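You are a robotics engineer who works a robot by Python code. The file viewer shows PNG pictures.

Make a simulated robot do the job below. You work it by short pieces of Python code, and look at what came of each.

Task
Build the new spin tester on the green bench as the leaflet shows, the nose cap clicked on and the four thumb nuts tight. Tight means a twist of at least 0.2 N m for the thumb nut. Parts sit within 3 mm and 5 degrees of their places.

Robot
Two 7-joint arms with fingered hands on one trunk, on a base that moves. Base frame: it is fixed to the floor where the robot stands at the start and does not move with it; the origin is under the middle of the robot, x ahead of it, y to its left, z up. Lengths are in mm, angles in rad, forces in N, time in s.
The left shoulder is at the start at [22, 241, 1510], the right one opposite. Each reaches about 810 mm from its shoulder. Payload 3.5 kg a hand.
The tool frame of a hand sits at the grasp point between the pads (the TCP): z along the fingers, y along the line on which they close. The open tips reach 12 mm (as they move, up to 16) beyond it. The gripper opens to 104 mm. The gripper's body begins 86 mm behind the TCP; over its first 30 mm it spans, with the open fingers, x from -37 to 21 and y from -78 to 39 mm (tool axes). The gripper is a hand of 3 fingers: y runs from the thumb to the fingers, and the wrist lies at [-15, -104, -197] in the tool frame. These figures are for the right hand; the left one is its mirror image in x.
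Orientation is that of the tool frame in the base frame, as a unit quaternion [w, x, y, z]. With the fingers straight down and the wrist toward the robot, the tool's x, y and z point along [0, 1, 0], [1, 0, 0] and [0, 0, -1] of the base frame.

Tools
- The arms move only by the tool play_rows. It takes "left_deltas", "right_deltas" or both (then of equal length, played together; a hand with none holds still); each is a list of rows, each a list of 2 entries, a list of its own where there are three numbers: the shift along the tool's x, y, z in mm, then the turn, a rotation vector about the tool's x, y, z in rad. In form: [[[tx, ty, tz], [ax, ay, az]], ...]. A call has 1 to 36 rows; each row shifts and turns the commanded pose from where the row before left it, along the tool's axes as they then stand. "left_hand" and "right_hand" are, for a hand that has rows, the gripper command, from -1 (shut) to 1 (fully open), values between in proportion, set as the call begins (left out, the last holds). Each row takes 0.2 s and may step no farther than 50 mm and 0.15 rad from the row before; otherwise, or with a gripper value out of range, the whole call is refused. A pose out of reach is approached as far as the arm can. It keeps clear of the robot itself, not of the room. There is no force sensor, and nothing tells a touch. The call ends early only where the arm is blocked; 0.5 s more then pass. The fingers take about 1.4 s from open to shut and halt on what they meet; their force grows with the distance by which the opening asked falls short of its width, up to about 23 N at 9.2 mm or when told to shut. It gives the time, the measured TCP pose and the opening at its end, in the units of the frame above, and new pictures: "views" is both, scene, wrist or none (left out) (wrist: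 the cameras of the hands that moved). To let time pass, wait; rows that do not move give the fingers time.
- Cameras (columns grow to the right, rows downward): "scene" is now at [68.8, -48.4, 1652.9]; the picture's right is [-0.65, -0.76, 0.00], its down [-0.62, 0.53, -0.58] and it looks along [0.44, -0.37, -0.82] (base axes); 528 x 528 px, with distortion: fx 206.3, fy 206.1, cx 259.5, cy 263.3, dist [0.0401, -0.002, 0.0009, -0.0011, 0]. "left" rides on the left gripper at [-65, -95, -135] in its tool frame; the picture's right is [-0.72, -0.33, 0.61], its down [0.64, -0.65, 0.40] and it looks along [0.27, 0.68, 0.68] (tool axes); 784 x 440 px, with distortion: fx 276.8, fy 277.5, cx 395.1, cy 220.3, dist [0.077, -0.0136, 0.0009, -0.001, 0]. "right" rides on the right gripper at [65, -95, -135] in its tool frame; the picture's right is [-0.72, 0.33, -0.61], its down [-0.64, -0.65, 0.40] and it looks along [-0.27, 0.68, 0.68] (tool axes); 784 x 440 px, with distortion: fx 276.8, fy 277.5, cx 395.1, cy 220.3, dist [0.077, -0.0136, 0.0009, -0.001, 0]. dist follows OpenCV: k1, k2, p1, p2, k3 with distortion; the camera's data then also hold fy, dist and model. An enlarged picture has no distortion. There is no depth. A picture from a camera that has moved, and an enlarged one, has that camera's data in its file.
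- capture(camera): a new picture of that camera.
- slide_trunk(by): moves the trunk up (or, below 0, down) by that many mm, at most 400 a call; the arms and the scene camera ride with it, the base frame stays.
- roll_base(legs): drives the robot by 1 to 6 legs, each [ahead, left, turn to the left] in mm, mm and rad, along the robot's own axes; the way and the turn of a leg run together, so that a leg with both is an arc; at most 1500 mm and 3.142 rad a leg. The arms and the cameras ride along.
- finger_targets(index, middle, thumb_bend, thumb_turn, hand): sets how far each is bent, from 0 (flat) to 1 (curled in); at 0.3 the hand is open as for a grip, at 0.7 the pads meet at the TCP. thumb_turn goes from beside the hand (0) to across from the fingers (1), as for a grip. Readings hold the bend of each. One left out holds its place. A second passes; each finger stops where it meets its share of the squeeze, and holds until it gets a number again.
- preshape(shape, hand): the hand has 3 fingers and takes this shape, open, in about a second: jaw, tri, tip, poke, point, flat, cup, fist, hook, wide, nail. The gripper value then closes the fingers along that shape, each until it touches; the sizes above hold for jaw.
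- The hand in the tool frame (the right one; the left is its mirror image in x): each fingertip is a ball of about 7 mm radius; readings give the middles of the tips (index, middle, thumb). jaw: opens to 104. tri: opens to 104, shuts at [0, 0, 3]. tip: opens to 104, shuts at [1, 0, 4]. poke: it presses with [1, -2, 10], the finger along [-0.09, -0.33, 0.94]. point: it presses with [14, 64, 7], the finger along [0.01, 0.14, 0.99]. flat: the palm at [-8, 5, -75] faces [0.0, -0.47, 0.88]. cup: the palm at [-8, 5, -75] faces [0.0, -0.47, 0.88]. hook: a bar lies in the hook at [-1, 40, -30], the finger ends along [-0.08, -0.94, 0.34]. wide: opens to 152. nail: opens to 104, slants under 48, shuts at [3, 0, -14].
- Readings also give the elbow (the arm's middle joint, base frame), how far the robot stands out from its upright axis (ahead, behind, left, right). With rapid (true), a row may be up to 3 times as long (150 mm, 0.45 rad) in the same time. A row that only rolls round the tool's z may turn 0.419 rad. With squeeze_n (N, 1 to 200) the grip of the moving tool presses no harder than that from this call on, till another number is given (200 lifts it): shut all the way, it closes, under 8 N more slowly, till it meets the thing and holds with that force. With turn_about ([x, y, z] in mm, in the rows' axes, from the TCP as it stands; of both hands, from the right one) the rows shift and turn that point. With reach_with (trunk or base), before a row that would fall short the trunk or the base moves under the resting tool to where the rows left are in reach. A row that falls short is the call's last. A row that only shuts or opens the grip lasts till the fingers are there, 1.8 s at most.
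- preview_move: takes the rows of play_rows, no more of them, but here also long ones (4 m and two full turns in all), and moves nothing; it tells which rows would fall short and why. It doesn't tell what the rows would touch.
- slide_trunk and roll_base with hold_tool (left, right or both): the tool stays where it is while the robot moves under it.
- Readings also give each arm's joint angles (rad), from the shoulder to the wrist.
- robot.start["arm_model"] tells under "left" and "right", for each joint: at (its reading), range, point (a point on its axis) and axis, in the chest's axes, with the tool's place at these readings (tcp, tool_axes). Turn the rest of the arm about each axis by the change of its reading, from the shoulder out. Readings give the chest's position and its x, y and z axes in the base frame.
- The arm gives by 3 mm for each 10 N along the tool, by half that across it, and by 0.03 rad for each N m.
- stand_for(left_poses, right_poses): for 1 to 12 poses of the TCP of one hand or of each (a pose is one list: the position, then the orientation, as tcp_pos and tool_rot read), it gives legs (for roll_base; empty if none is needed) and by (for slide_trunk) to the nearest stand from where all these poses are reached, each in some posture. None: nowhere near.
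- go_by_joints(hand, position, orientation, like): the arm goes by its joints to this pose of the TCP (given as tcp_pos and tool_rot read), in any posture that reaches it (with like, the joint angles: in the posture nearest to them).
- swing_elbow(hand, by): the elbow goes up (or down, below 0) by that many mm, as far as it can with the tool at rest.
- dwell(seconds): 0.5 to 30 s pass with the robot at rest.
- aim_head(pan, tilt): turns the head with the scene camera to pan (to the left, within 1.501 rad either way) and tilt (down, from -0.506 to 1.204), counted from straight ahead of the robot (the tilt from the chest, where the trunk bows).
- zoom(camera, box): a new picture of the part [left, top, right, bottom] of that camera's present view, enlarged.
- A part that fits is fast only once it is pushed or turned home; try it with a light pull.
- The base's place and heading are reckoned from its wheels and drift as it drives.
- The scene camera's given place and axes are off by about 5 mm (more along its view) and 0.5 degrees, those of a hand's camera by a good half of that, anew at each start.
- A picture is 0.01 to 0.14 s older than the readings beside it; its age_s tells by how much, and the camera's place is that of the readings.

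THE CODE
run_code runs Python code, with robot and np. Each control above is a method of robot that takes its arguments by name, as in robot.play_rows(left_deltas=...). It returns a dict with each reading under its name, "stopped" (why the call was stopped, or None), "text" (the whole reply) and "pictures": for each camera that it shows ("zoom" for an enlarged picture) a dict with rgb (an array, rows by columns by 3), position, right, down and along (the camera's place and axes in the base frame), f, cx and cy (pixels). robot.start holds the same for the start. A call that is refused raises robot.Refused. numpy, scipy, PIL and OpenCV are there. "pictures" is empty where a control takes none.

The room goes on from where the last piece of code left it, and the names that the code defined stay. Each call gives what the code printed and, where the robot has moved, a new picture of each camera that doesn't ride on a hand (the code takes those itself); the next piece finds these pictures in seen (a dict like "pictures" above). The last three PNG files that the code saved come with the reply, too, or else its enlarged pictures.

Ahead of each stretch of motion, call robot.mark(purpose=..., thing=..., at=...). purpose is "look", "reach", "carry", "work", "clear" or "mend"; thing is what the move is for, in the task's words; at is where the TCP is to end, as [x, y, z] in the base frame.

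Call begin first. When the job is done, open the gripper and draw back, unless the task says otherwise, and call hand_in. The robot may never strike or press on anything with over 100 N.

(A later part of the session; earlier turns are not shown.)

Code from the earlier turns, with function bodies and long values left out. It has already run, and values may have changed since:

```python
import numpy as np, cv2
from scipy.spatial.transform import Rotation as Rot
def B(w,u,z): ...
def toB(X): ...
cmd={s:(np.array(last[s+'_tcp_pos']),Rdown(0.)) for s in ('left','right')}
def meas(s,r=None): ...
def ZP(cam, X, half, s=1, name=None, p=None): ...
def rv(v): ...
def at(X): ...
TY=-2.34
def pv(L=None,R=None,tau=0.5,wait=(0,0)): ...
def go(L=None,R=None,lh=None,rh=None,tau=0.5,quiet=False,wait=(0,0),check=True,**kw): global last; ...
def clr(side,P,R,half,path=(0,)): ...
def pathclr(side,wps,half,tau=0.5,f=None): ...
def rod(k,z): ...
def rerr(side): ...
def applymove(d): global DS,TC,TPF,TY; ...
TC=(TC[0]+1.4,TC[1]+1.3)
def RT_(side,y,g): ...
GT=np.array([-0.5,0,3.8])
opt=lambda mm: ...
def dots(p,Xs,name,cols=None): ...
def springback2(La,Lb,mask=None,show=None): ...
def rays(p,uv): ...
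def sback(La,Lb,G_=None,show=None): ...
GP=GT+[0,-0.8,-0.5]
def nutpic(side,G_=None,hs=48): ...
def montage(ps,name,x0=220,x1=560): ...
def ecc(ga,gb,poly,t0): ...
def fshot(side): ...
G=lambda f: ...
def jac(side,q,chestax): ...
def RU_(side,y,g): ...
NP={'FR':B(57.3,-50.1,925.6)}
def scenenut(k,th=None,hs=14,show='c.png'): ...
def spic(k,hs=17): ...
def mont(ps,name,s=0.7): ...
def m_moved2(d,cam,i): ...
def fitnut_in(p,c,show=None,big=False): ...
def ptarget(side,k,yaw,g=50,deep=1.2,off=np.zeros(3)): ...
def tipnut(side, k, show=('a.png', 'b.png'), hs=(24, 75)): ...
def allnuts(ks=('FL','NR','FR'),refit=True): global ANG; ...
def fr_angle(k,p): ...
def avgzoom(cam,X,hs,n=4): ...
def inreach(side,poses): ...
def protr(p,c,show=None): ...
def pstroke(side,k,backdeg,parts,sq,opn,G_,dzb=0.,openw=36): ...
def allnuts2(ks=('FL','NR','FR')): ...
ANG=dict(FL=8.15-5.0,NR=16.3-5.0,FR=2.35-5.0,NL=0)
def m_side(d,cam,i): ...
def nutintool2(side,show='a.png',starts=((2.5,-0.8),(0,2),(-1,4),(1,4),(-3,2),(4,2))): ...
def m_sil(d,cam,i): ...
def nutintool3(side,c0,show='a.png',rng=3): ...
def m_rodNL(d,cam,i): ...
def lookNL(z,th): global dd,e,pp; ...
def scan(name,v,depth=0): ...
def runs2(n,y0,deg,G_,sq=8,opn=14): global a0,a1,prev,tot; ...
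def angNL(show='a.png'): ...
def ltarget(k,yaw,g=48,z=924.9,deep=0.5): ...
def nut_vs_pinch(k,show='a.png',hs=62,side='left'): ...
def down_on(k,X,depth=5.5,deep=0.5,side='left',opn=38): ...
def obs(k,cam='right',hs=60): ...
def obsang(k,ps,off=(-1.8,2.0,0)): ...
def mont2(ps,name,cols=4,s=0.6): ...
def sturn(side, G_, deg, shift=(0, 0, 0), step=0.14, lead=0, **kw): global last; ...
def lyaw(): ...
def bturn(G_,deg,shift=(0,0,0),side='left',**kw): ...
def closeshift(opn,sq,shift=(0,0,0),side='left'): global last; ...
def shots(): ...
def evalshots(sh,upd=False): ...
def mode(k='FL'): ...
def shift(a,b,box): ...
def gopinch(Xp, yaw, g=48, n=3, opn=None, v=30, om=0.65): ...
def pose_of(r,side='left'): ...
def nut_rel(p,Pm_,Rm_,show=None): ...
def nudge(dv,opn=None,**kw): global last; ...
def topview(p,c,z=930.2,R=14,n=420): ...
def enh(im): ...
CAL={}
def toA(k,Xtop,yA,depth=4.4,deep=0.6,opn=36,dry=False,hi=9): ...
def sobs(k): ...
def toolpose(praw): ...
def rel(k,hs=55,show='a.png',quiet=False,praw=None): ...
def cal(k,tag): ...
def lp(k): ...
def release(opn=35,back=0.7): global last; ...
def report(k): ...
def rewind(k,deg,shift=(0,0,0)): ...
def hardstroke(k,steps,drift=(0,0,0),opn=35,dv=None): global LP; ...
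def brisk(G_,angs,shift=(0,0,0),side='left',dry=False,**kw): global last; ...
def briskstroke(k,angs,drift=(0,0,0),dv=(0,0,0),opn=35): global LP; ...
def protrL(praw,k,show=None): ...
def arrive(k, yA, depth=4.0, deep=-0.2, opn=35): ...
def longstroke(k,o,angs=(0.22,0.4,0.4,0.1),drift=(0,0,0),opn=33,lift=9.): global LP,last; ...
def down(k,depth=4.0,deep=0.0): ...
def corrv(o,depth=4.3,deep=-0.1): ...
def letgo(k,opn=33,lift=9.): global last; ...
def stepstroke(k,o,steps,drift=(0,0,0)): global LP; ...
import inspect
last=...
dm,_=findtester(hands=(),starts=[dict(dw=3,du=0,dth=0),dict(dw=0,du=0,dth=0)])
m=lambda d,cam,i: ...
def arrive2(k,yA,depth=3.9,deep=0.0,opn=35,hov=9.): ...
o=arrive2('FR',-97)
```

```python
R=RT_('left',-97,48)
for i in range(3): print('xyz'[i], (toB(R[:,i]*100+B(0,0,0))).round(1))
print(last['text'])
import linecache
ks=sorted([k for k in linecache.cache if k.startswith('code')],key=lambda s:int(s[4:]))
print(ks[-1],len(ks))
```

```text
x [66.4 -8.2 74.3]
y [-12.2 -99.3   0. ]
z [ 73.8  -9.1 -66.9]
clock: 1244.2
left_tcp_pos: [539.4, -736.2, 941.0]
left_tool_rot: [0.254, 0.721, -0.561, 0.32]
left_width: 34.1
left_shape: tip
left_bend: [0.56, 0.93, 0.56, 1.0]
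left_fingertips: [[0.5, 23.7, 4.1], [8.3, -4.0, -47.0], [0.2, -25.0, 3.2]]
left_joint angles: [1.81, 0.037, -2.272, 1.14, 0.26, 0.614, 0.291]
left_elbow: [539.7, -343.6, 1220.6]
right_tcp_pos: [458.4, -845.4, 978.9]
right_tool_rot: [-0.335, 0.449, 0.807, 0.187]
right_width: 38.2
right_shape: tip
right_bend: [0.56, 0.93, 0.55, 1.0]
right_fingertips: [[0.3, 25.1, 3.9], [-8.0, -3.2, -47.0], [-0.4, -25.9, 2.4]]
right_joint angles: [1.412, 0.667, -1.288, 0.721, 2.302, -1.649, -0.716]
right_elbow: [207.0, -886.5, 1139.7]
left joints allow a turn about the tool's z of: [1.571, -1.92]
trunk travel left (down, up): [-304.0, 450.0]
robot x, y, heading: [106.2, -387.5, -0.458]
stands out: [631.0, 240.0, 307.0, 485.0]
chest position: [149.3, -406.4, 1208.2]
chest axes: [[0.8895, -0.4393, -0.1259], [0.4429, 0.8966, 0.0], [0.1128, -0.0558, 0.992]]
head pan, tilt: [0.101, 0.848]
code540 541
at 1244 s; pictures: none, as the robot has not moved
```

```python
import re
for k in ks:
    n=int(k[4:])
    if n<215: continue
    src=''.join(linecache.cache[k][2])
    if not re.search(r'go\(|play_rows|preshape|sturn|bturn|brisk|stroke|finger_targets',src): continue
    ms=re.findall(r"purpose='(\w+)',thing='([^']*)'",src)
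    sh=re.findall(r"preshape\(([^)]*)\)",src); ft=re.findall(r"finger_targets\(([^)]*)\)",src)
    rt=re.findall(r"R[TU]_\([^()]*\)",src)
    print(n,[m[0][0]+':'+m[1].replace('thumb nut','').strip()[:12] for m in ms[:1]],sh or '',ft or '',list(dict.fromkeys(rt))[:2] or '',set(re.findall(r'squeeze_n=(\w+)',src)) or '')
```

```text
215 []    {'5'}
216 []    {'5'}
218 []    {'20', '5'}
220 ['c:top plate']    
223 []    
224 []    
225 []    
226 ['c:top plate']    {'20'}
230 ['r:']    {'20'}
231 ['c:']    {'10'}
233 []    
234 []    
235 []    
238 []    {'20'}
239 []    {'20'}
268 []    
273 []    {'22'}
276 ['w:(near right)']  ["index=0.8,middle=0.8,thumb_bend=0.8,thumb_turn=0.96,hand='right'"]  {'200'}
278 []  ["index=0.5,middle=0.57,thumb_bend=0.55,thumb_turn=1.0,hand='right'"]  
279 []  ["middle=0.8,thumb_bend=0.8,hand='right'"]  
280 []  ["middle=0.54,thumb_bend=0.54,hand='right'"]  
283 ['r:(second)']    
285 ['c:(second) ont']    
287 []    
288 []    
289 []    
293 []    {'sq'}
294 []    
296 []    
297 []    
302 ['m:(far right):']    {'5'}
307 ['w:(far right):']  ["middle=0.71,thumb_bend=0.70,hand='right'"]  
311 []  ["middle=0.56,thumb_bend=0.58,hand='right'"]  
317 []  ["middle=0.78,thumb_bend=0.76,thumb_turn=1.0,hand='right'"]  
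318 ['m:(far right):']    
320 ['w:(far right):']  ["middle=0.75,thumb_bend=0.71,thumb_turn=1.0,hand='right'"]  
321 []  ["middle=0.55,thumb_bend=0.55,thumb_turn=1.0,hand='right'"]  
322 ['m:(far right):']    
323 ['w:(far right):']    {'200'}
331 ['r:(third)']    
336 ['c:(third) onto']    
337 []    
338 []    
340 []    
341 []    {'sq'}
342 []    
343 []    
347 ['w:(far left): ']    {'200'}
349 []    
350 []    
353 ['r:far-left'] ["shape='tip',hand='left'"]  ["RT_('left',-14,48)"] {'6'}
356 ['r:far-left']    
358 ['w:far-left']    {'200'}
377 ['w:far-left']    {'7'}
386 ['c:far-left'] ["shape='wide',hand='left'", "shape='tip',hand='right'"]  ["RT_('left',-50,25)"] 
387 ['r:far-right  (']   ["RU_('right',35,50)"] 
388 ['r:far-right  (']   ["RU_('right',35,50)"] 
390 []    
391 ['w:far-right']    {'14'}
396 ['m:far-right']   ['RU_(side,yaw,g)'] 
397 []    
399 ['w:far-right']    {'11'}
404 []    
408 []    {'sq'}
416 ['m:(fourth)']    
417 []    {'10'}
419 []    
421 ['m:(fourth): se']    
422 ['r:(fourth)']    
423 []    
424 []    {'7'}
426 ['c:(fourth) ont']   ["RU_('right',24,47)"] {'7'}
427 ['m:(fourth): pi']    
428 ['r:(fourth)']    {'10'}
429 ['c:(fourth) ont']    
431 ['m:(fourth): gr']    
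432 []    {'5'}
433 []    
434 ['m:(fourth): na'] ["shape='nail',hand='left'"]   
435 ['r:(fourth)']    
437 ['c:(fourth) ont']    
439 ['m:(fourth): gr'] ["shape='wide',hand='left'"]   
440 []    
443 ['c:']    
447 ['c:(fourth) ont']    
450 []    
451 []    
453 []    
461 ['w:(near left):']    
462 []    
464 []    
466 []    
468 ['c:(near left)']    
469 []   ["RT_(' in t_ or 'preshape' in t_)"] 
472 ['r:near-left'] ["shape='tip',hand='left'"]  ["RT_('left',-140,24)"] 
473 []    
475 []    
476 []    
477 []    {'sq'}
478 []    
479 []    
480 []    
486 ['r:near-left']    
487 ['w:near-left : ']    {'7'}
488 []    
489 []    
490 []    {'200'}
491 ['c:near-left']    
494 ['r:near-left']    
496 []    
501 []    {'200'}
502 ['c:near-left']    
505 ['r:near-right']   ["RT_('left',yB,48)", "RT_('left',-127,48)"] 
506 []   ["RT_('left',yA,48)"] 
507 []   ["RT_('left',-56,48)"] 
513 ['w:near-right :']    {'200', '12'}
514 []    {'200', '12'}
515 []    
516 []    
517 []    
518 ['r:near-right']   ["RT_('left',-57,48)"] 
519 ['w:near-right :']    {'200', '12'}
520 []    
521 []    
522 []    
524 ['w:near-right :']   ["RT_('left',yA,48)"] {'200', '12'}
525 []    
527 ['r:far-right']   ["RT_('left',-74,48)", "RT_('left',-98,48)"] 
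528 ['w:far-right : ']    {'200', '12'}
531 []    
532 ['w:far-right']    
534 ['m:far-right']    
535 []    
538 ['r:far-right']   ["RT_('left',yA,48)"] 
539 ['w:far-right']
at 1244 s; pictures: none, as the robot has not moved
```

```python
def twistrows(R,G_,angs,shift):
    ax=R.T@np.array([0,0,-1.]); a=sum(angs); dC=B(*shift)-B(0,0,0); rows=[]; Ri=R
    for x in angs:
        rows.append([[float(v) for v in Ri.T@dC*x/a],[float(v) for v in ax*x]]); Ri=Ri@rv(ax*x)
    return rows,Ri,dC
def quick(k,o,angs=(0.19,0.3),drift=(0,0,0),opn=34,lift=9.,depth=4.3,deep=0.0,pic=True):
    global LP,last
    dv=corrv(o,depth,deep); assert np.linalg.norm(dv)<3.2,dv
    P,R=cmd['left']; rows,Ri,dC=twistrows(R,GP,angs,drift); ta=[float(x) for x in GP]
    t_=robot.preview_move(left_deltas=rows,turn_about=ta)['text']; assert 'every row is in reach' in t_,t_
    if np.linalg.norm(dv)>1.3: nudge(dv*0.85); dv=np.zeros(3)
    nudge(dv,opn=4,squeeze_n=12)
    P,R=cmd['left']; C=P+R@GP
    last=robot.play_rows(left_deltas=rows,turn_about=ta,rapid=True,left_hand=-1,squeeze_n=200)
    cmd['left']=(C+dC-Ri@GP,Ri)
    if last['stopped']: print('!!!',last['text']); cmd['left']=meas('left')
    print(last['left_width'],end=' '); rerr('left')
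    LP=[lp(k)] if pic else []
    letgo(k,opn,lift); LP.append(lp(k))
    out=report(k); print('advance (mod 30) %.1f'%((o['ang']-out[-1]['ang'])%30)); ANG[k]=out[-1]['ang']; return out
CAL['FR','A']=B(71.3,-24.1,930.5)
robot.mark(purpose='reach',thing='far-right thumb nut',at=[float(x) for x in ltarget('FR',-101)[0]])
o=arrive2('FR',-101,depth=4.0)
print(corrv(o,4.3,0).round(1))
```

```text
10 rows: ['every row is in reach']
err tool [-0.4  1.1 -1.5] rot [-4.3  0.9 -7.1] tips [[0.2, 25.3, 4.1], [8.3, -4.0, -47.0], [0.2, -25.0, 3.2]] [0.56, 0.93, 0.57, 1.0] t 1246.5
score 0.67 nut at [ 72.8 -24.4 931.7] | deep -0.4, nut toward index -0.9, depth 3.9 | angle 22.4
commanded point for the top centre [ 71.9 -23.3 930.4]
[ 0.8  0.6 -0.4]
at 1247 s; pictures: scene, a.png
```

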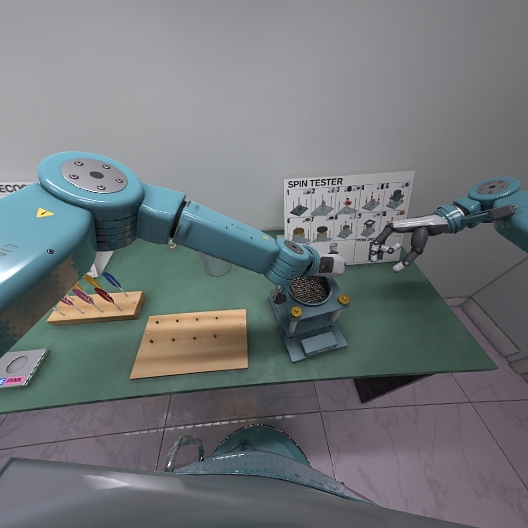

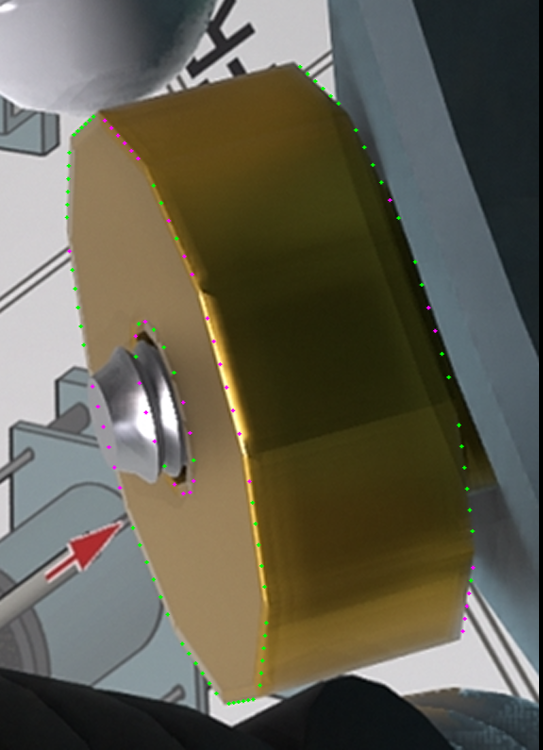

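```python
robot.mark(purpose='work',thing='far-right thumb nut',at=[float(x) for x in cmd['left'][0]])
out=quick('FR',o,drift=(0.1,-1.6,-0.3))
print(lyaw())
r_=evalshots({k:ZP('scene',rod(k,927),14,2) for k in ('NR','NL')},upd=True)
```

```text
20.0 err tool [ 1.   0.2 -0. ] rot [-2.5  0.4 -6.3] tips [[0.7, 18.1, 3.9], [8.3, -4.0, -47.0], [-0.8, -18.8, 3.0]] [0.6, 0.93, 0.62, 1.0] t 1247.4
18.5 err tool [ 1.4 -2.6  1.7] rot [-6.9 -1.3  6.6] tips [[0.2, 17.0, 3.4], [8.5, -3.8, -55.9], [-2.8, -14.9, 2.0]] [0.62, 0.99, 0.62, 1.0] t 1248.4
err tool [-1.4  1.3 -1.1] rot [-5.1  3.  -3.2] tips [[1.2, 24.2, 3.6], [9.5, -3.4, -47.0], [-0.4, -24.0, 2.6]] [0.56, 0.93, 0.58, 1.0] t 1250.3
score 0.53 nut at [ 73.2 -23.6 931.2] | deep 2.6, nut toward index 1.4, depth 4.4 | angle 22.1
score 0.68 nut at [ 72.8 -25.1 931.4] | deep -1.2, nut toward index -0.9, depth -4.0 | angle 22.5
advance (mod 30) 29.8
-129.07493196141095
NR (-46.4,-47.9) s0.71 ang 10.5 (-0.1) pr 2.35 | NL (-70.2,69.4) s0.64 ang 2.4 (+0.5) pr 2.23 heading 11.4
at 1250 s; pictures: scene, a.png
```

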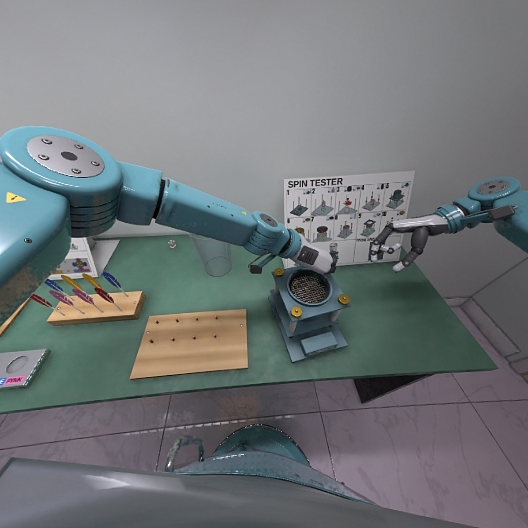

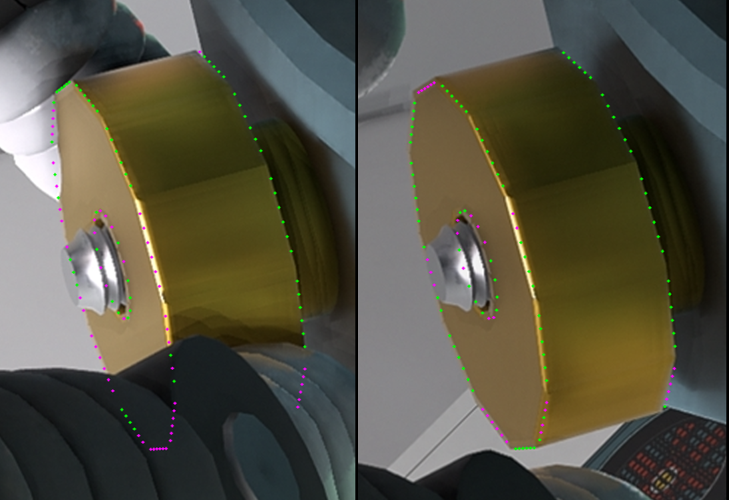

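```python
(P0,R0),(P1,R1)=toolpose(LP[0]),toolpose(LP[1])
rvv=1000*Rot.from_matrix(R0@R1.T).as_rotvec(); dP=P0-(P1-[0,0,9])
print('loaded vs free: rot (base)',rvv.round(1),'shift',dP.round(1),'shift tool',(R1.T@dP).round(1))
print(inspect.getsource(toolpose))
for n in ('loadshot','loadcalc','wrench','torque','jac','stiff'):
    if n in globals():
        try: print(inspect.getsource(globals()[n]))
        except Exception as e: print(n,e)
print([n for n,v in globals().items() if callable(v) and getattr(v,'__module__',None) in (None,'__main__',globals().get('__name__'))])
```

```text
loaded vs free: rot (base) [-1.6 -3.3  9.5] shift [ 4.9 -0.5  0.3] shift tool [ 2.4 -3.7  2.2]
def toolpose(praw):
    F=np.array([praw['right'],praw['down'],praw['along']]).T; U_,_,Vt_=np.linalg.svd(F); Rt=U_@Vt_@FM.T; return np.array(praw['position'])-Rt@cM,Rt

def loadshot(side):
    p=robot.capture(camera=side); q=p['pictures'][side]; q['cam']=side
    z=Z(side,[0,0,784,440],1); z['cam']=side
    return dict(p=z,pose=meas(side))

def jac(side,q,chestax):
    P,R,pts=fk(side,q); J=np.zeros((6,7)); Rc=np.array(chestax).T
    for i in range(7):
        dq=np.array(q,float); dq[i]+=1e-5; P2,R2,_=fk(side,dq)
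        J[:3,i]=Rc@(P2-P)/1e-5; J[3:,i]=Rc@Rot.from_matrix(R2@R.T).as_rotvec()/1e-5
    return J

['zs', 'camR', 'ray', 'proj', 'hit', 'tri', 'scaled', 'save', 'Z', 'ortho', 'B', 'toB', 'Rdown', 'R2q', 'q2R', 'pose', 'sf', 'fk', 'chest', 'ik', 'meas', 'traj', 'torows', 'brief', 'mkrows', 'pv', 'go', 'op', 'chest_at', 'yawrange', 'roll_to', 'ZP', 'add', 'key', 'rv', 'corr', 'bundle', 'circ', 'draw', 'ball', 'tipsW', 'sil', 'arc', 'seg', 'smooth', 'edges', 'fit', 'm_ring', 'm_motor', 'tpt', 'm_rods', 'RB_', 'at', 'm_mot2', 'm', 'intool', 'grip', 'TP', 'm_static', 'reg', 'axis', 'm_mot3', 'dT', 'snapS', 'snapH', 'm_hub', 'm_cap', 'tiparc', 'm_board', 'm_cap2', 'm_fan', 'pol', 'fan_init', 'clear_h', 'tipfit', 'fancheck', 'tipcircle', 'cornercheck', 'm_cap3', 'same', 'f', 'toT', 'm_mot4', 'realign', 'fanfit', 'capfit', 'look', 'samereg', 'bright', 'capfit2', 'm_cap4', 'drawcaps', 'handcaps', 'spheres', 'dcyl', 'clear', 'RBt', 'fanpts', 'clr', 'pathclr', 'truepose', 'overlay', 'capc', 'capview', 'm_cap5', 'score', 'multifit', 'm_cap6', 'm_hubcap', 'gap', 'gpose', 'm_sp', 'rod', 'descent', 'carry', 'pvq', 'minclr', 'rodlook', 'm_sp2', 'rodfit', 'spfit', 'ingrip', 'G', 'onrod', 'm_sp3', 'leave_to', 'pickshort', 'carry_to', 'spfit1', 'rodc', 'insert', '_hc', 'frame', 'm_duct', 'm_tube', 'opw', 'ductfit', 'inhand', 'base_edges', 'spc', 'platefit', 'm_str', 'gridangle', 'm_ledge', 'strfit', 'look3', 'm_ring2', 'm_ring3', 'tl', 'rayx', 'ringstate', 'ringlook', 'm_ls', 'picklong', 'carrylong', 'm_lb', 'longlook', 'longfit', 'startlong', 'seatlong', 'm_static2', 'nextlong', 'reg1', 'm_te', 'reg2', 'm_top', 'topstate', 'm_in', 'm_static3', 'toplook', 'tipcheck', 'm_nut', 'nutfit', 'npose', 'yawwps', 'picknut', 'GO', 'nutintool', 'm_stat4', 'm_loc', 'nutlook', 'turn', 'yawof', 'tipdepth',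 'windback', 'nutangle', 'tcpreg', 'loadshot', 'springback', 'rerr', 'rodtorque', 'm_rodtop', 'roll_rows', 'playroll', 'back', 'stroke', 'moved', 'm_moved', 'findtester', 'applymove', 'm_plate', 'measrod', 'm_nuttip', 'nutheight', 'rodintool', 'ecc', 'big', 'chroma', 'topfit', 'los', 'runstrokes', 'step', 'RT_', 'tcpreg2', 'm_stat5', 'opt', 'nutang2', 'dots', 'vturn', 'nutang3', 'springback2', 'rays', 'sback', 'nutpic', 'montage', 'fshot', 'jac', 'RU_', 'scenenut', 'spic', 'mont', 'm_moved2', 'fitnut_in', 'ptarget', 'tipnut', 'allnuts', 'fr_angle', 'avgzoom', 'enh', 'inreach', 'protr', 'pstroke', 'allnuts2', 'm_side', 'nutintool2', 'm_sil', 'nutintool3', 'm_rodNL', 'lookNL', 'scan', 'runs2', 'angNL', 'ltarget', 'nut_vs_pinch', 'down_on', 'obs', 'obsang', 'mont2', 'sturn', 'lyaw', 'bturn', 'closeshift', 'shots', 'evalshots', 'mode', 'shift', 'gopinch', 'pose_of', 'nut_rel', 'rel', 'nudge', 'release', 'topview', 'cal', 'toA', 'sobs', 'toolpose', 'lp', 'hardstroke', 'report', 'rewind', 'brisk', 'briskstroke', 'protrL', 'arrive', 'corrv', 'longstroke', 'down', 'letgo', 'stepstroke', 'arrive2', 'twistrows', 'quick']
at 1250 s; pictures: none, as the robot has not moved
```

```python
def hop(k,yA,hov=12.,zc=955.,dry=False):
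    P,R=cmd['left']; C=P+R@GT; y0=lyaw(); RA=RT_('left',yA,48); Xh=np.r_[NP[k][:2],930.3+hov]; w=[]
    w.append((np.r_[C[:2],zc-7]-R@GT,R,60,0.7))
    Rm=RT_('left',(y0+yA)/2,48); w.append((np.r_[((C+Xh)/2)[:2],zc+3]-Rm@GT,Rm,130,0.7))
    w.append((np.r_[Xh[:2],zc-4]-RA@GT,RA,110,0.7)); w.append((Xh-RA@GT,RA,40,0.7))
    pathclr('left',w,17)
    if dry: return pv(w,None,0.3)
    robot.mark(purpose='reach',thing={'NL':'near-left','NR':'near-right','FL':'far-left','FR':'far-right'}[k]+' thumb nut',at=at(ltarget(k,yA)[0]))
    go(w,None,tau=0.3,quiet=True,lh=opt(35)); rerr('left'); return cal(k,'A')
hop('NL',-110,dry=True)
for y in (-104,-110,-124,-138,-145):
    Pt,Rt=ltarget('NL',y,z=926.0)
    for hf in (10,17):
        c=clr('left',Pt,Rt,hf); c={kk:v for kk,v in c.items() if kk not in ('NL','cNL','sNL')}; print(y,hf,sorted([(v[0],kk,v[1]) for kk,v in c.items()])[:3],end=' ')
    print()
```

```text
12 {'FL': (57.5, 't2', 4), 'FR': (4.6, 't3', 0), 'NL': (7.7, 't3', 11), 'NR': (54.1, 'i2', 5), 'tube': (145.7, 'cam', 0), 'duct': (34.0, 'i2', 0), 'mesh': (25.9, 'i2', 0), 'sFR': (13.8, 'i3', 0), 'sNR': (63.1, 'i2', 5), 'sFL': (65.7, 't2', 4), 'sNL': (19.7, 'i3', 11), 'f1': (362.0, 'cam', 3), 'f2': (351.6, 'cam', 4), 'top': (12.8, 'i2', 0), 'cFL': (56.9, 't2', 4), 'cFR': (6.8, 'i3', 0), 'cNL': (13.1, 'i3', 11), 'cNR': (54.1, 'i2', 5), 'plate': (8.8, 'i3', 0), 'fan': (85.4, 'i3', 0)}
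11 rows: ['every row is in reach']
-104 10 [(2.1, 'plate', 'i3'), (10.9, 'top', 'm3'), (21.1, 'mesh', 'm3')] -104 17 [(1.0, 'plate', 'i3'), (9.6, 'top', 'm3'), (20.3, 'mesh', 'm3')] 
-110 10 [(3.0, 'plate', 'i3'), (11.7, 'top', 'm3'), (21.6, 'mesh', 'm3')] -110 17 [(2.5, 'plate', 'i3'), (11.1, 'top', 'm3'), (21.2, 'mesh', 'm3')] 
-124 10 [(5.0, 'plate', 't3'), (13.9, 'top', 'm3'), (23.1, 'mesh', 'm3')] -124 17 [(5.7, 'plate', 't3'), (15.0, 'top', 'm3'), (23.9, 'mesh', 'm3')] 
-138 10 [(3.4, 'plate', 't3'), (16.6, 'top', 'm3'), (22.0, 'mesh', 't3')] -138 17 [(3.1, 'plate', 't3'), (16.6, 'top', 't3'), (21.5, 'mesh', 't3')] 
-145 10 [(2.8, 'plate', 't3'), (16.0, 'top', 't3'), (21.0, 'mesh', 't3')] -145 17 [(2.1, 'plate', 't3'), (14.5, 'top', 't3'), (19.8, 'mesh', 't3')]
at 1250 s; pictures: scene
```

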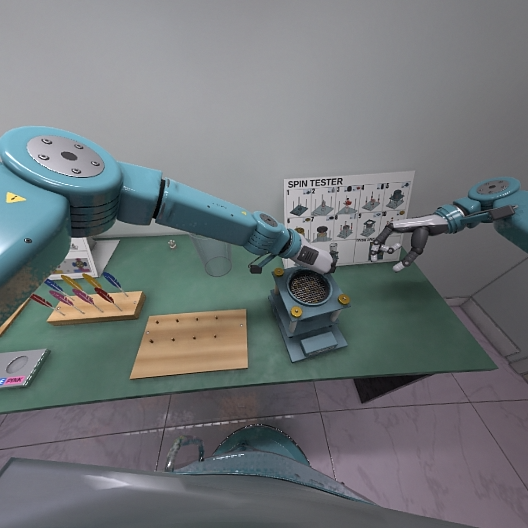

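```python
o=hop('NL',-110)
if o['s']>0.55:
    o=down('NL'); print(corrv(o,4.3,0).round(1))
```

```text
12 {'FL': (57.5, 't2', 4), 'FR': (4.6, 't3', 0), 'NL': (7.7, 't3', 11), 'NR': (54.1, 'i2', 5), 'tube': (145.7, 'cam', 0), 'duct': (34.0, 'i2', 0), 'mesh': (25.9, 'i2', 0), 'sFR': (13.8, 'i3', 0), 'sNR': (63.1, 'i2', 5), 'sFL': (65.7, 't2', 4), 'sNL': (19.7, 'i3', 11), 'f1': (362.0, 'cam', 3), 'f2': (351.6, 'cam', 4), 'top': (12.8, 'i2', 0), 'cFL': (56.9, 't2', 4), 'cFR': (6.8, 'i3', 0), 'cNL': (13.1, 'i3', 11), 'cNR': (54.1, 'i2', 5), 'plate': (8.8, 'i3', 0), 'fan': (85.4, 'i3', 0)}
11 rows: ['every row is in reach']
err tool [-1.1  0.8  0. ] rot [-6.5  1.1 -3.3] tips [[1.2, 24.2, 3.6], [9.5, -3.4, -47.0], [-0.4, -24.0, 2.6]] [0.56, 0.93, 0.58, 1.0] t 1252.9
score 0.78 nut at [-69.1  70.1 930.4] | deep -0.3, nut toward index -0.4, depth -10.7 | angle 2.0
commanded point for the top centre [-69.8  69.6 931.6]
5 rows: ['every row is in reach']
err tool [-0.1  0.2  0.4] rot [-6.7  0.3 -3.9] tips [[1.2, 24.2, 3.6], [9.5, -3.4, -47.0], [-0.4, -24.0, 2.6]] [0.56, 0.93, 0.58, 1.0] t 1254.4
score 0.64 nut at [-71.   69.9 932. ] | deep 0.6, nut toward index -0.4, depth 3.8 | angle 1.8
commanded point for the top centre [-70.2  70.2 931.4]
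[-0.2  0.7 -0.5]
at 1254 s; pictures: scene, a.png
```

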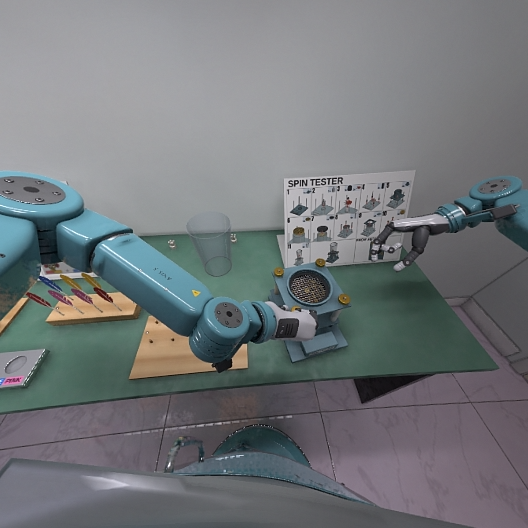

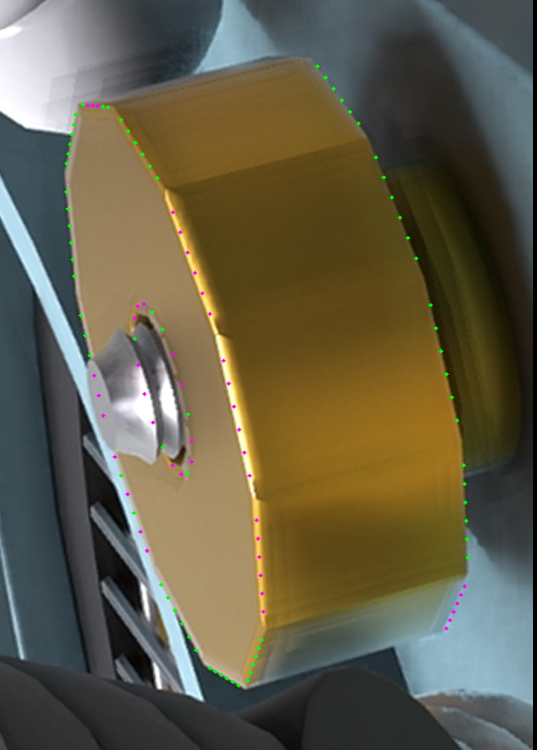

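```python
def lag():
    (P0,R0),(P1,R1)=toolpose(LP[0]),toolpose(LP[1]); print('lag (mrad)',(1000*Rot.from_matrix(R0@R1.T).as_rotvec()).round(1))
def others(k):
    return evalshots({j:ZP('scene',rod(j,927),14,2) for j in ('FL','NR','FR','NL') if j!=k},upd=True)
robot.mark(purpose='work',thing='near-left thumb nut',at=at(cmd['left'][0]))
out=quick('NL',o,drift=(0,-1.6,-0.7),deep=-0.2); lag()
ob=cal('NL','B'); print('drift',(toB(CAL['NL','B'])-toB(CAL['NL','A'])).round(1))
r_=others('NL'); report('NL');
```

```text
20.8 err tool [ 1.6 -0.1  1. ] rot [-4.7  0.5 -2.5] tips [[-0.5, 18.8, 3.8], [9.0, -4.2, -47.8], [-0.4, -16.8, 2.9]] [0.6, 0.94, 0.62, 1.0] t 1255.3
16.3 err tool [ 0.  -0.6  0.2] rot [ 2.2  2.1 -0.1] tips [[-0.2, 12.6, 3.3], [8.3, -3.2, -58.0], [-2.6, -13.3, 2.4]] [0.65, 1.0, 0.64, 1.0] t 1256.4
err tool [-0.1  0.9 -0.4] rot [ 2.2  2.1 -0.1] tips [[0.0, 24.5, 3.7], [8.1, -4.4, -48.0], [-0.2, -25.1, 3.2]] [0.56, 0.93, 0.56, 1.0] t 1259.7
score 0.47 nut at [-70.   69.3 931.1] | deep -1.1, nut toward index -0.6, depth 4.7 | angle 2.3
score 0.69 nut at [-69.6  69.2 933.2] | deep -0.1, nut toward index -0.9, depth -3.8 | angle 29.1
advance (mod 30) 2.7
lag (mrad) [-0.5 -0.6  2.3]
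score 0.66 nut at [-69.6  69.2 933.2] | deep -0.1, nut toward index -1.0, depth -3.8 | angle 29.6
commanded point for the top centre [-70.   69.3 931.7]
drift [ 0.2 -0.9  0.2]
FL (47.2,93.6) s0.76 ang 16.0 (+0.3) pr 2.44 | NR (-46.3,-48.0) s0.71 ang 19.6 (+9.1) pr 2.34 | FR (71.1,-24.0) s0.70 ang 25.5 (+3.0) pr 2.40 heading 11.6
score 0.47 nut at [-70.   69.3 931.1] | deep -1.1, nut toward index -0.6, depth 4.7 | angle 2.3
score 0.69 nut at [-69.6  69.2 933.2] | deep -0.1, nut toward index -0.9, depth -3.8 | angle 29.1
at 1260 s; pictures: scene, a.png
```

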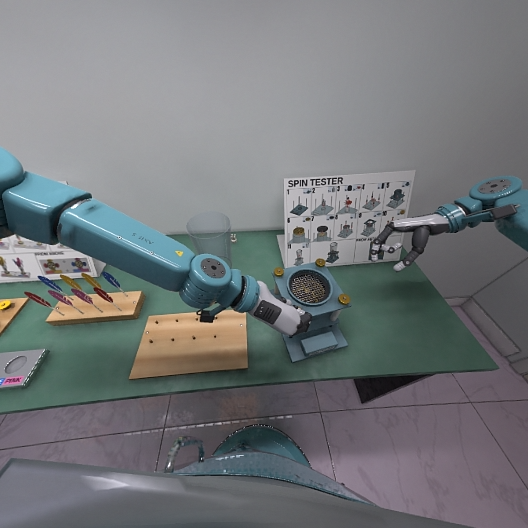

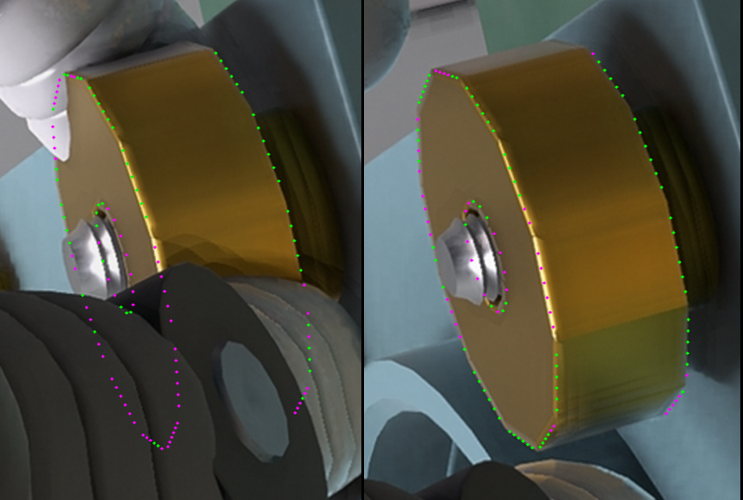

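```python
P,R=cmd['left']
for g in (48,58,66,35,20):
  s=''
  for y in (-70,-80,-86,-92,-98,-104,-112,-124,-140):
    Pt,Rt=ltarget('NL',y,g=g,z=926.3)
    ok,t_=inreach('left',[(P+[0,0,5],R),(Pt+[0,0,12],Rt),(Pt,Rt)]); s+=' %d:%s'%(y,'ok' if ok else '-')
  print(g,s)
```

```text
48  -70:- -80:- -86:- -92:ok -98:ok -104:ok -112:ok -124:ok -140:ok
58  -70:- -80:- -86:- -92:- -98:- -104:ok -112:ok -124:ok -140:ok
66  -70:- -80:- -86:- -92:- -98:- -104:ok -112:ok -124:ok -140:ok
35  -70:ok -80:ok -86:ok -92:ok -98:ok -104:ok -112:ok -124:ok -140:ok
20  -70:ok -80:ok -86:ok -92:ok -98:ok -104:ok -112:ok -124:ok -140:ok
at 1260 s; pictures: scene
```

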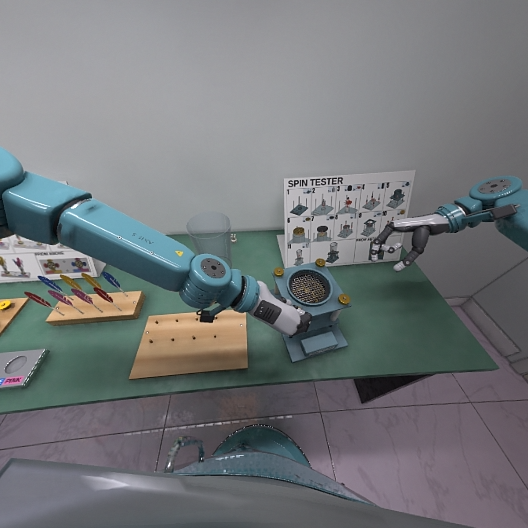

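```python
CAL['NL','A']=B(-70.3,70.5,931.4)
robot.mark(purpose='reach',thing='near-left thumb nut',at=at(ltarget('NL',-96)[0]))
o=arrive2('NL',-96,depth=3.5,deep=-0.2)
print(corrv(o,3.7,-0.2).round(1),'mode',mode('FL'),mode('FR'))
pz=ZP('right',rod('NL',925),45,2,name='b.png')
```

```text
9 rows: ['every row is in reach']
err tool [-1.3 -0.2 -0.9] rot [-2.2  0.3 -3.6] tips [[0.0, 24.5, 3.7], [8.1, -4.4, -48.0], [-0.2, -25.1, 3.2]] [0.56, 0.93, 0.56, 1.0] t 1261.8
score 0.64 nut at [-71.3  68.3 930.5] | deep -1.1, nut toward index 0.9, depth 3.6 | angle 29.3
commanded point for the top centre [-69.5  69.5 931.5]
[ 0.5 -1.1 -0.1] mode 2.43 2.39
at 1262 s; pictures: scene, a.png, b.png
```

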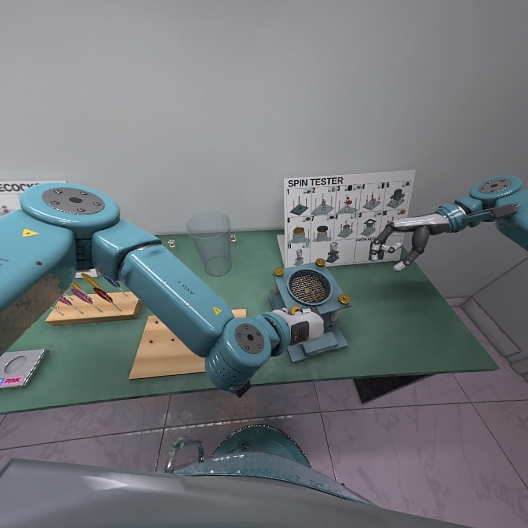

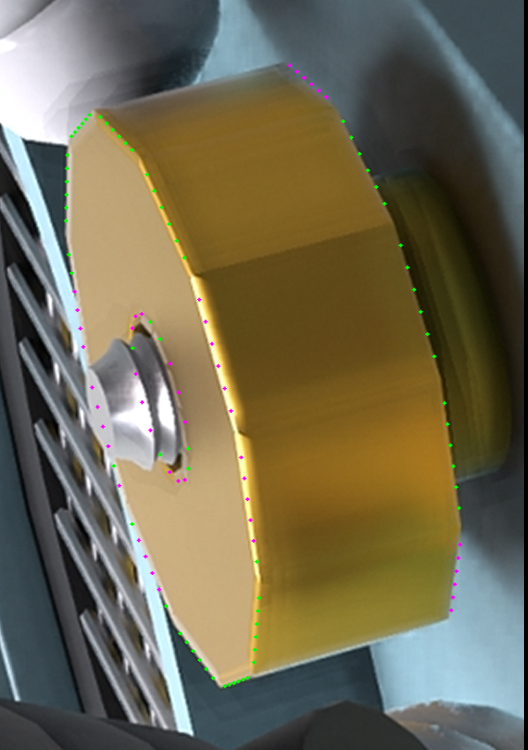

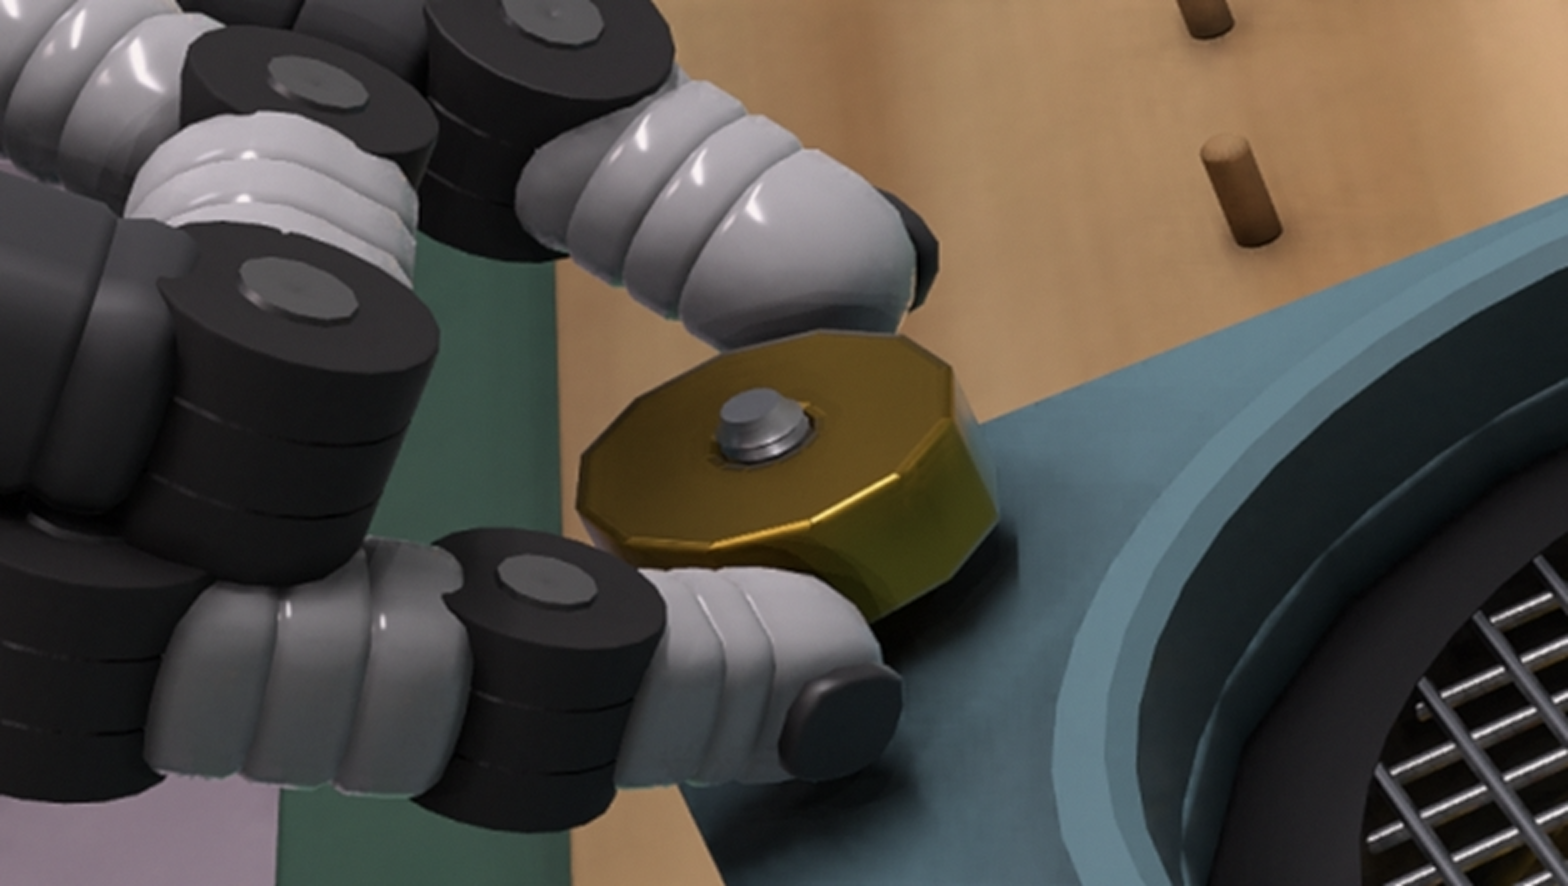

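```python
robot.mark(purpose='work',thing='near-left thumb nut',at=at(cmd['left'][0]))
out=quick('NL',o,angs=(0.16,0.224),drift=(0.1,-0.8,0.1),depth=3.7,deep=-0.2,pic=False)
r_=others('NL'); report('NL');
```

```text
20.0 err tool [-1.8  0.1 -0.9] rot [-2.2  0.3 -3.6] tips [[-0.4, 17.5, 3.1], [8.1, -4.4, -48.0], [-0.5, -19.1, 2.4]] [0.6, 0.93, 0.62, 1.0] t 1262.7
17.9 err tool [ 2.1 -0.4  3.8] rot [-6.  -4.2  4.4] tips [[-0.5, 16.6, 3.9], [8.3, -4.1, -56.6], [-1.5, -16.3, 2.3]] [0.62, 0.99, 0.62, 1.0] t 1263.9
err tool [-1.3  0.4  0.4] rot [-4.1  1.  -0.6] tips [[-0.1, 24.1, 4.1], [9.3, -4.4, -47.0], [0.0, -24.5, 3.5]] [0.56, 0.93, 0.58, 1.0] t 1265.9
score 0.80 nut at [-69.2  69.  932.2] | deep 0.4, nut toward index -0.6, depth -4.9 | angle 29.3
advance (mod 30) 30.0
FL (47.1,93.7) s0.75 ang 16.4 (+0.4) pr 2.45 | NR (-46.4,-48.0) s0.70 ang 19.7 (+0.1) pr 2.34 | FR (71.0,-23.9) s0.68 ang 24.4 (-1.1) pr 2.41 heading 11.6
score 0.80 nut at [-69.2  69.  932.2] | deep 0.4, nut toward index -0.6, depth -4.9 | angle 29.3
at 1266 s; pictures: scene, a.png
```

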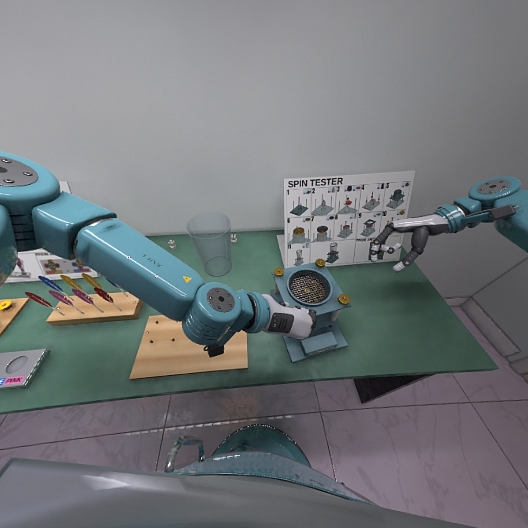

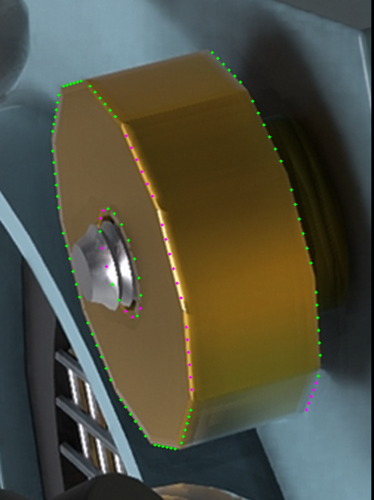

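```python
CAL['NL','A']=B(-69.9,69.9,931.5)
robot.mark(purpose='work',thing='near-left thumb nut',at=at(ltarget('NL',-96)[0]))
o=arrive2('NL',-96,depth=3.7,deep=-0.2,hov=5.)
dv=corrv(o,3.8,-0.3); print(dv.round(1))
if o['s']>0.55 and np.linalg.norm(dv)<2.5:
    out=quick('NL',o,angs=(0.01,0.44),drift=(0.1,-0.9,0.1),depth=3.8,deep=-0.3,pic=False)
    r_=others('NL'); report('NL');
```

```text
6 rows: ['every row is in reach']
err tool [-1.   0.7 -0.6] rot [-1.6  7.4 -1.6] tips [[-0.1, 24.1, 4.1], [9.3, -4.4, -47.0], [0.0, -24.5, 3.5]] [0.56, 0.93, 0.58, 1.0] t 1267.3
score 0.65 nut at [-70.5  69.2 931.4] | deep 0.4, nut toward index -0.1, depth 3.9 | angle 29.1
commanded point for the top centre [-70.5  70.  931.7]
[-0.6  0.3  0.1]
19.7 err tool [-1.4 -0.3 -0.4] rot [-2.1  4.8 -1.8] tips [[0.4, 17.8, 4.0], [9.3, -3.4, -55.6], [-0.2, -16.5, 3.3]] [0.62, 0.98, 0.63, 1.0] t 1269.1
16.0 err tool [-3.3  1.6 -4.1] rot [-2.1  1.6 -2.9] tips [[-1.4, 11.6, 2.9], [9.0, -1.8, -57.6], [-4.4, -10.5, 2.3]] [0.67, 1.0, 0.65, 1.0] t 1270.1
err tool [-0.1  0.4 -0.7] rot [-3.5  0.2 -0.9] tips [[0.2, 23.8, 3.7], [8.9, -3.4, -48.0], [0.0, -25.3, 3.0]] [0.56, 0.93, 0.57, 1.0] t 1271.4
score 0.70 nut at [-70.   70.3 932.8] | deep -4.4, nut toward index -2.1, depth -5.8 | angle 29.4
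advance (mod 30) 29.7
FL (47.2,93.6) s0.76 ang 16.5 (+0.1) pr 2.33 | NR (-46.3,-48.0) s0.73 ang 23.5 (+3.8) pr 2.37 | FR (71.1,-24.0) s0.67 ang 25.7 (+1.3) pr 2.38 heading 11.6
score 0.70 nut at [-70.   70.3 932.8] | deep -4.4, nut toward index -2.1, depth -5.8 | angle 29.4
at 1271 s; pictures: scene, a.png
```

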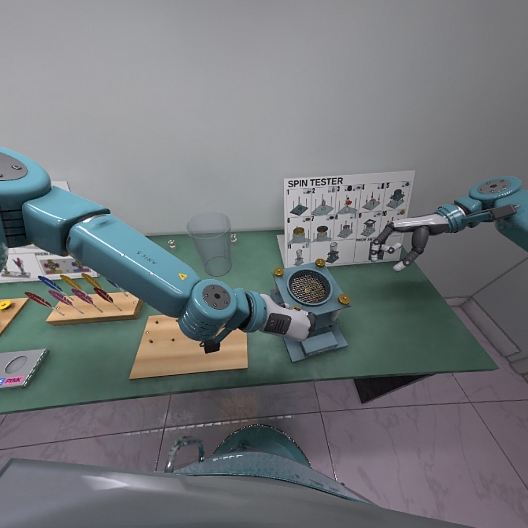

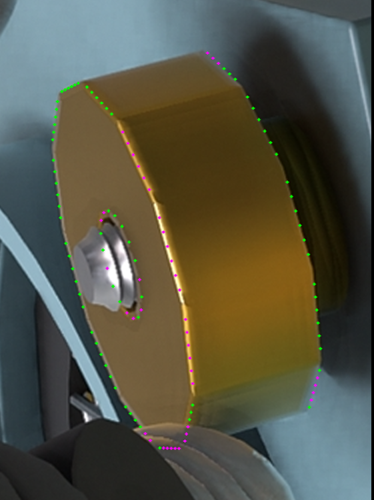

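```python
ROLL=0.07
def RL(y,rho=None):
    R=RT_('left',y,48); h=R[:,2]*[1,1,0]; h/=np.linalg.norm(h); return rv(h*(ROLL if rho is None else rho))@R
P,R=cmd['left']
for k,ys in (('FL',(12,6,0,-6,-12,-20,-28,-36)),('NR',(-56,-60,-66,-75,-85,-95))):
  for y in ys:
    Rt=RL(y); Pt=np.r_[NP[k][:2],926.3]-Rt@GT
    ok,t_=inreach('left',[(P+[0,0,25],R),(Pt+[0,0,30],Rt),(Pt,Rt)]); print(k,y,ok,end=' ')
    for hf in (10,17.5):
        c=clr('left',Pt,Rt,hf); c={kk:v for kk,v in c.items() if k not in kk}; print(hf,sorted([(v[0],kk,v[1]) for kk,v in c.items()])[:3],end=' ')
    print()
print((RL(0)@np.array([0,17,0])).round(2))
```

```text
FL 12 False 10 [(2.7, 'plate', 't3'), (4.8, 'top', 't2'), (19.5, 'mesh', 't3')] 17.5 [(2.8, 'plate', 't3'), (3.8, 'top', 't3'), (17.2, 'mesh', 't3')] 
FL 6 False 10 [(3.0, 'plate', 't3'), (5.0, 'top', 't2'), (19.9, 'mesh', 't3')] 17.5 [(2.8, 'plate', 't3'), (4.5, 'top', 't2'), (18.1, 'mesh', 't3')] 
FL 0 True 10 [(3.3, 'plate', 't3'), (5.4, 'top', 't2'), (20.4, 'mesh', 't3')] 17.5 [(2.9, 'plate', 't3'), (4.9, 'top', 't2'), (19.0, 'mesh', 't3')] 
FL -6 True 10 [(3.7, 'plate', 't3'), (6.0, 'top', 't2'), (20.9, 'mesh', 't2')] 17.5 [(3.2, 'plate', 't3'), (5.6, 'top', 't2'), (20.1, 'mesh', 't3')] 
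FL -12 True 10 [(4.0, 'plate', 'i3'), (6.9, 'top', 't2'), (21.4, 'mesh', 't2')] 17.5 [(3.8, 'plate', 't3'), (6.8, 'top', 't2'), (21.3, 'mesh', 't3')] 
FL -20 True 10 [(2.4, 'plate', 'i3'), (8.4, 'top', 't2'), (21.8, 'mesh', 'i2')] 17.5 [(4.1, 'plate', 'i2'), (8.9, 'top', 't2'), (22.8, 'mesh', 't2')] 
FL -28 True 10 [(1.1, 'plate', 'i3'), (7.0, 'top', 'i2'), (19.4, 'mesh', 'i2')] 17.5 [(2.3, 'plate', 'i3'), (8.1, 'top', 'i1'), (20.9, 'mesh', 'i2')] 
FL -36 True 10 [(-0.0, 'plate', 'i3'), (4.1, 'top', 'i2'), (17.3, 'mesh', 'i2')] 17.5 [(0.2, 'plate', 'i3'), (5.0, 'top', 'i2'), (18.0, 'mesh', 'i2')] 
NR -56 False 10 [(3.9, 'plate', 't3'), (16.5, 'top', 't3'), (21.9, 'mesh', 't3')] 17.5 [(3.6, 'plate', 't3'), (14.8, 'top', 't3'), (20.7, 'mesh', 't3')] 
NR -60 True 10 [(3.6, 'plate', 't3'), (15.8, 'top', 't3'), (21.4, 'mesh', 't3')] 17.5 [(3.2, 'plate', 't3'), (13.6, 'top', 't3'), (19.8, 'mesh', 't3')] 
NR -66 True 10 [(3.2, 'plate', 't3'), (14.9, 'top', 't3'), (20.6, 'mesh', 't3')] 17.5 [(2.9, 'plate', 't3'), (11.9, 'top', 't3'), (18.4, 'mesh', 't3')] 
NR -75 True 10 [(2.7, 'plate', 't3'), (13.5, 'top', 't3'), (19.5, 'mesh', 't3')] 17.5 [(2.8, 'plate', 't3'), (9.4, 'top', 't3'), (16.7, 'mesh', 't3')] 
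NR -85 True 10 [(2.4, 'plate', 't3'), (12.2, 'top', 't3'), (18.5, 'mesh', 't3')] 17.5 [(2.8, 'plate', 't3'), (7.0, 'top', 't3'), (15.0, 'mesh', 't3')] 
NR -95 True 10 [(2.3, 'plate', 't3'), (11.0, 'top', 't3'), (17.6, 'mesh', 't3')] 17.5 [(2.8, 'plate', 't3'), (4.9, 'top', 't3'), (13.7, 'mesh', 't3')] 
[16.3 -4.7 -1.2]
at 1271 s; pictures: scene
```

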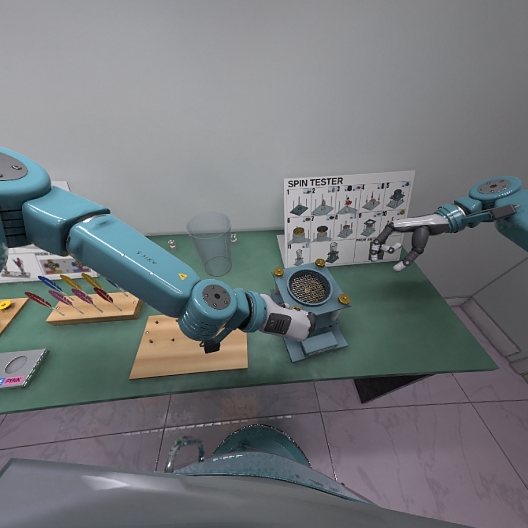

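```python
YAW=lyaw()
NAME={'NL':'near-left','NR':'near-right','FL':'far-left','FR':'far-right'}
def hop2(k,yA,rho=None,hov=12.,zc=957.,dry=False,n=3):
    global YAW
    rho=ROLL if rho is None else rho
    P,R=cmd['left']; C=P+R@GT; RA=RL(yA,rho); Xh=np.r_[NP[k][:2],930.8+hov]; w=[]
    w.append((np.r_[C[:2],zc-7]-R@GT,R,60,0.7))
    for f in np.linspace(0,1,n+1)[1:-1]:
        Rm=RL(YAW+(yA-YAW)*f,rho); w.append((np.r_[(C*(1-f)+Xh*f)[:2],zc+3]-Rm@GT,Rm,130,0.7))
    w.append((np.r_[Xh[:2],zc-4]-RA@GT,RA,110,0.7)); w.append((Xh-RA@GT,RA,40,0.7))
    pathclr('left',w,17)
    if dry: return pv(w,None,0.3)
    robot.mark(purpose='reach',thing=NAME[k]+' thumb nut',at=at(Xh-[0,0,hov+4]-RA@GT))
    go(w,None,tau=0.3,quiet=True,lh=opt(35)); YAW=yA; rerr('left'); return cal(k,'A')
hop2('FL',-2,dry=True)
```

```text
20 {'FL': (7.0, 'i3', 19), 'FR': (59.4, 'p1', 19), 'NL': (4.5, 't3', 0), 'NR': (47.0, 'cam', 19), 'tube': (157.1, 'm3', 18), 'duct': (41.1, 't3', 19), 'mesh': (32.7, 't3', 19), 'sFR': (74.1, 'i1', 19), 'sNR': (66.3, 'cam', 19), 'sFL': (19.4, 'i3', 19), 'sNL': (17.3, 'i3', 0), 'f1': (355.4, 'cam', 0), 'f2': (335.1, 'cam', 0), 'top': (18.7, 'i3', 5), 'cFL': (12.4, 'i3', 19), 'cFR': (64.6, 'i1', 19), 'cNL': (9.3, 'i3', 0), 'cNR': (61.1, 'cam', 19), 'plate': (16.8, 'i3', 0), 'fan': (91.3, 'i3', 0)}
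19 rows: ['every row is in reach']
at 1271 s; pictures: scene
```

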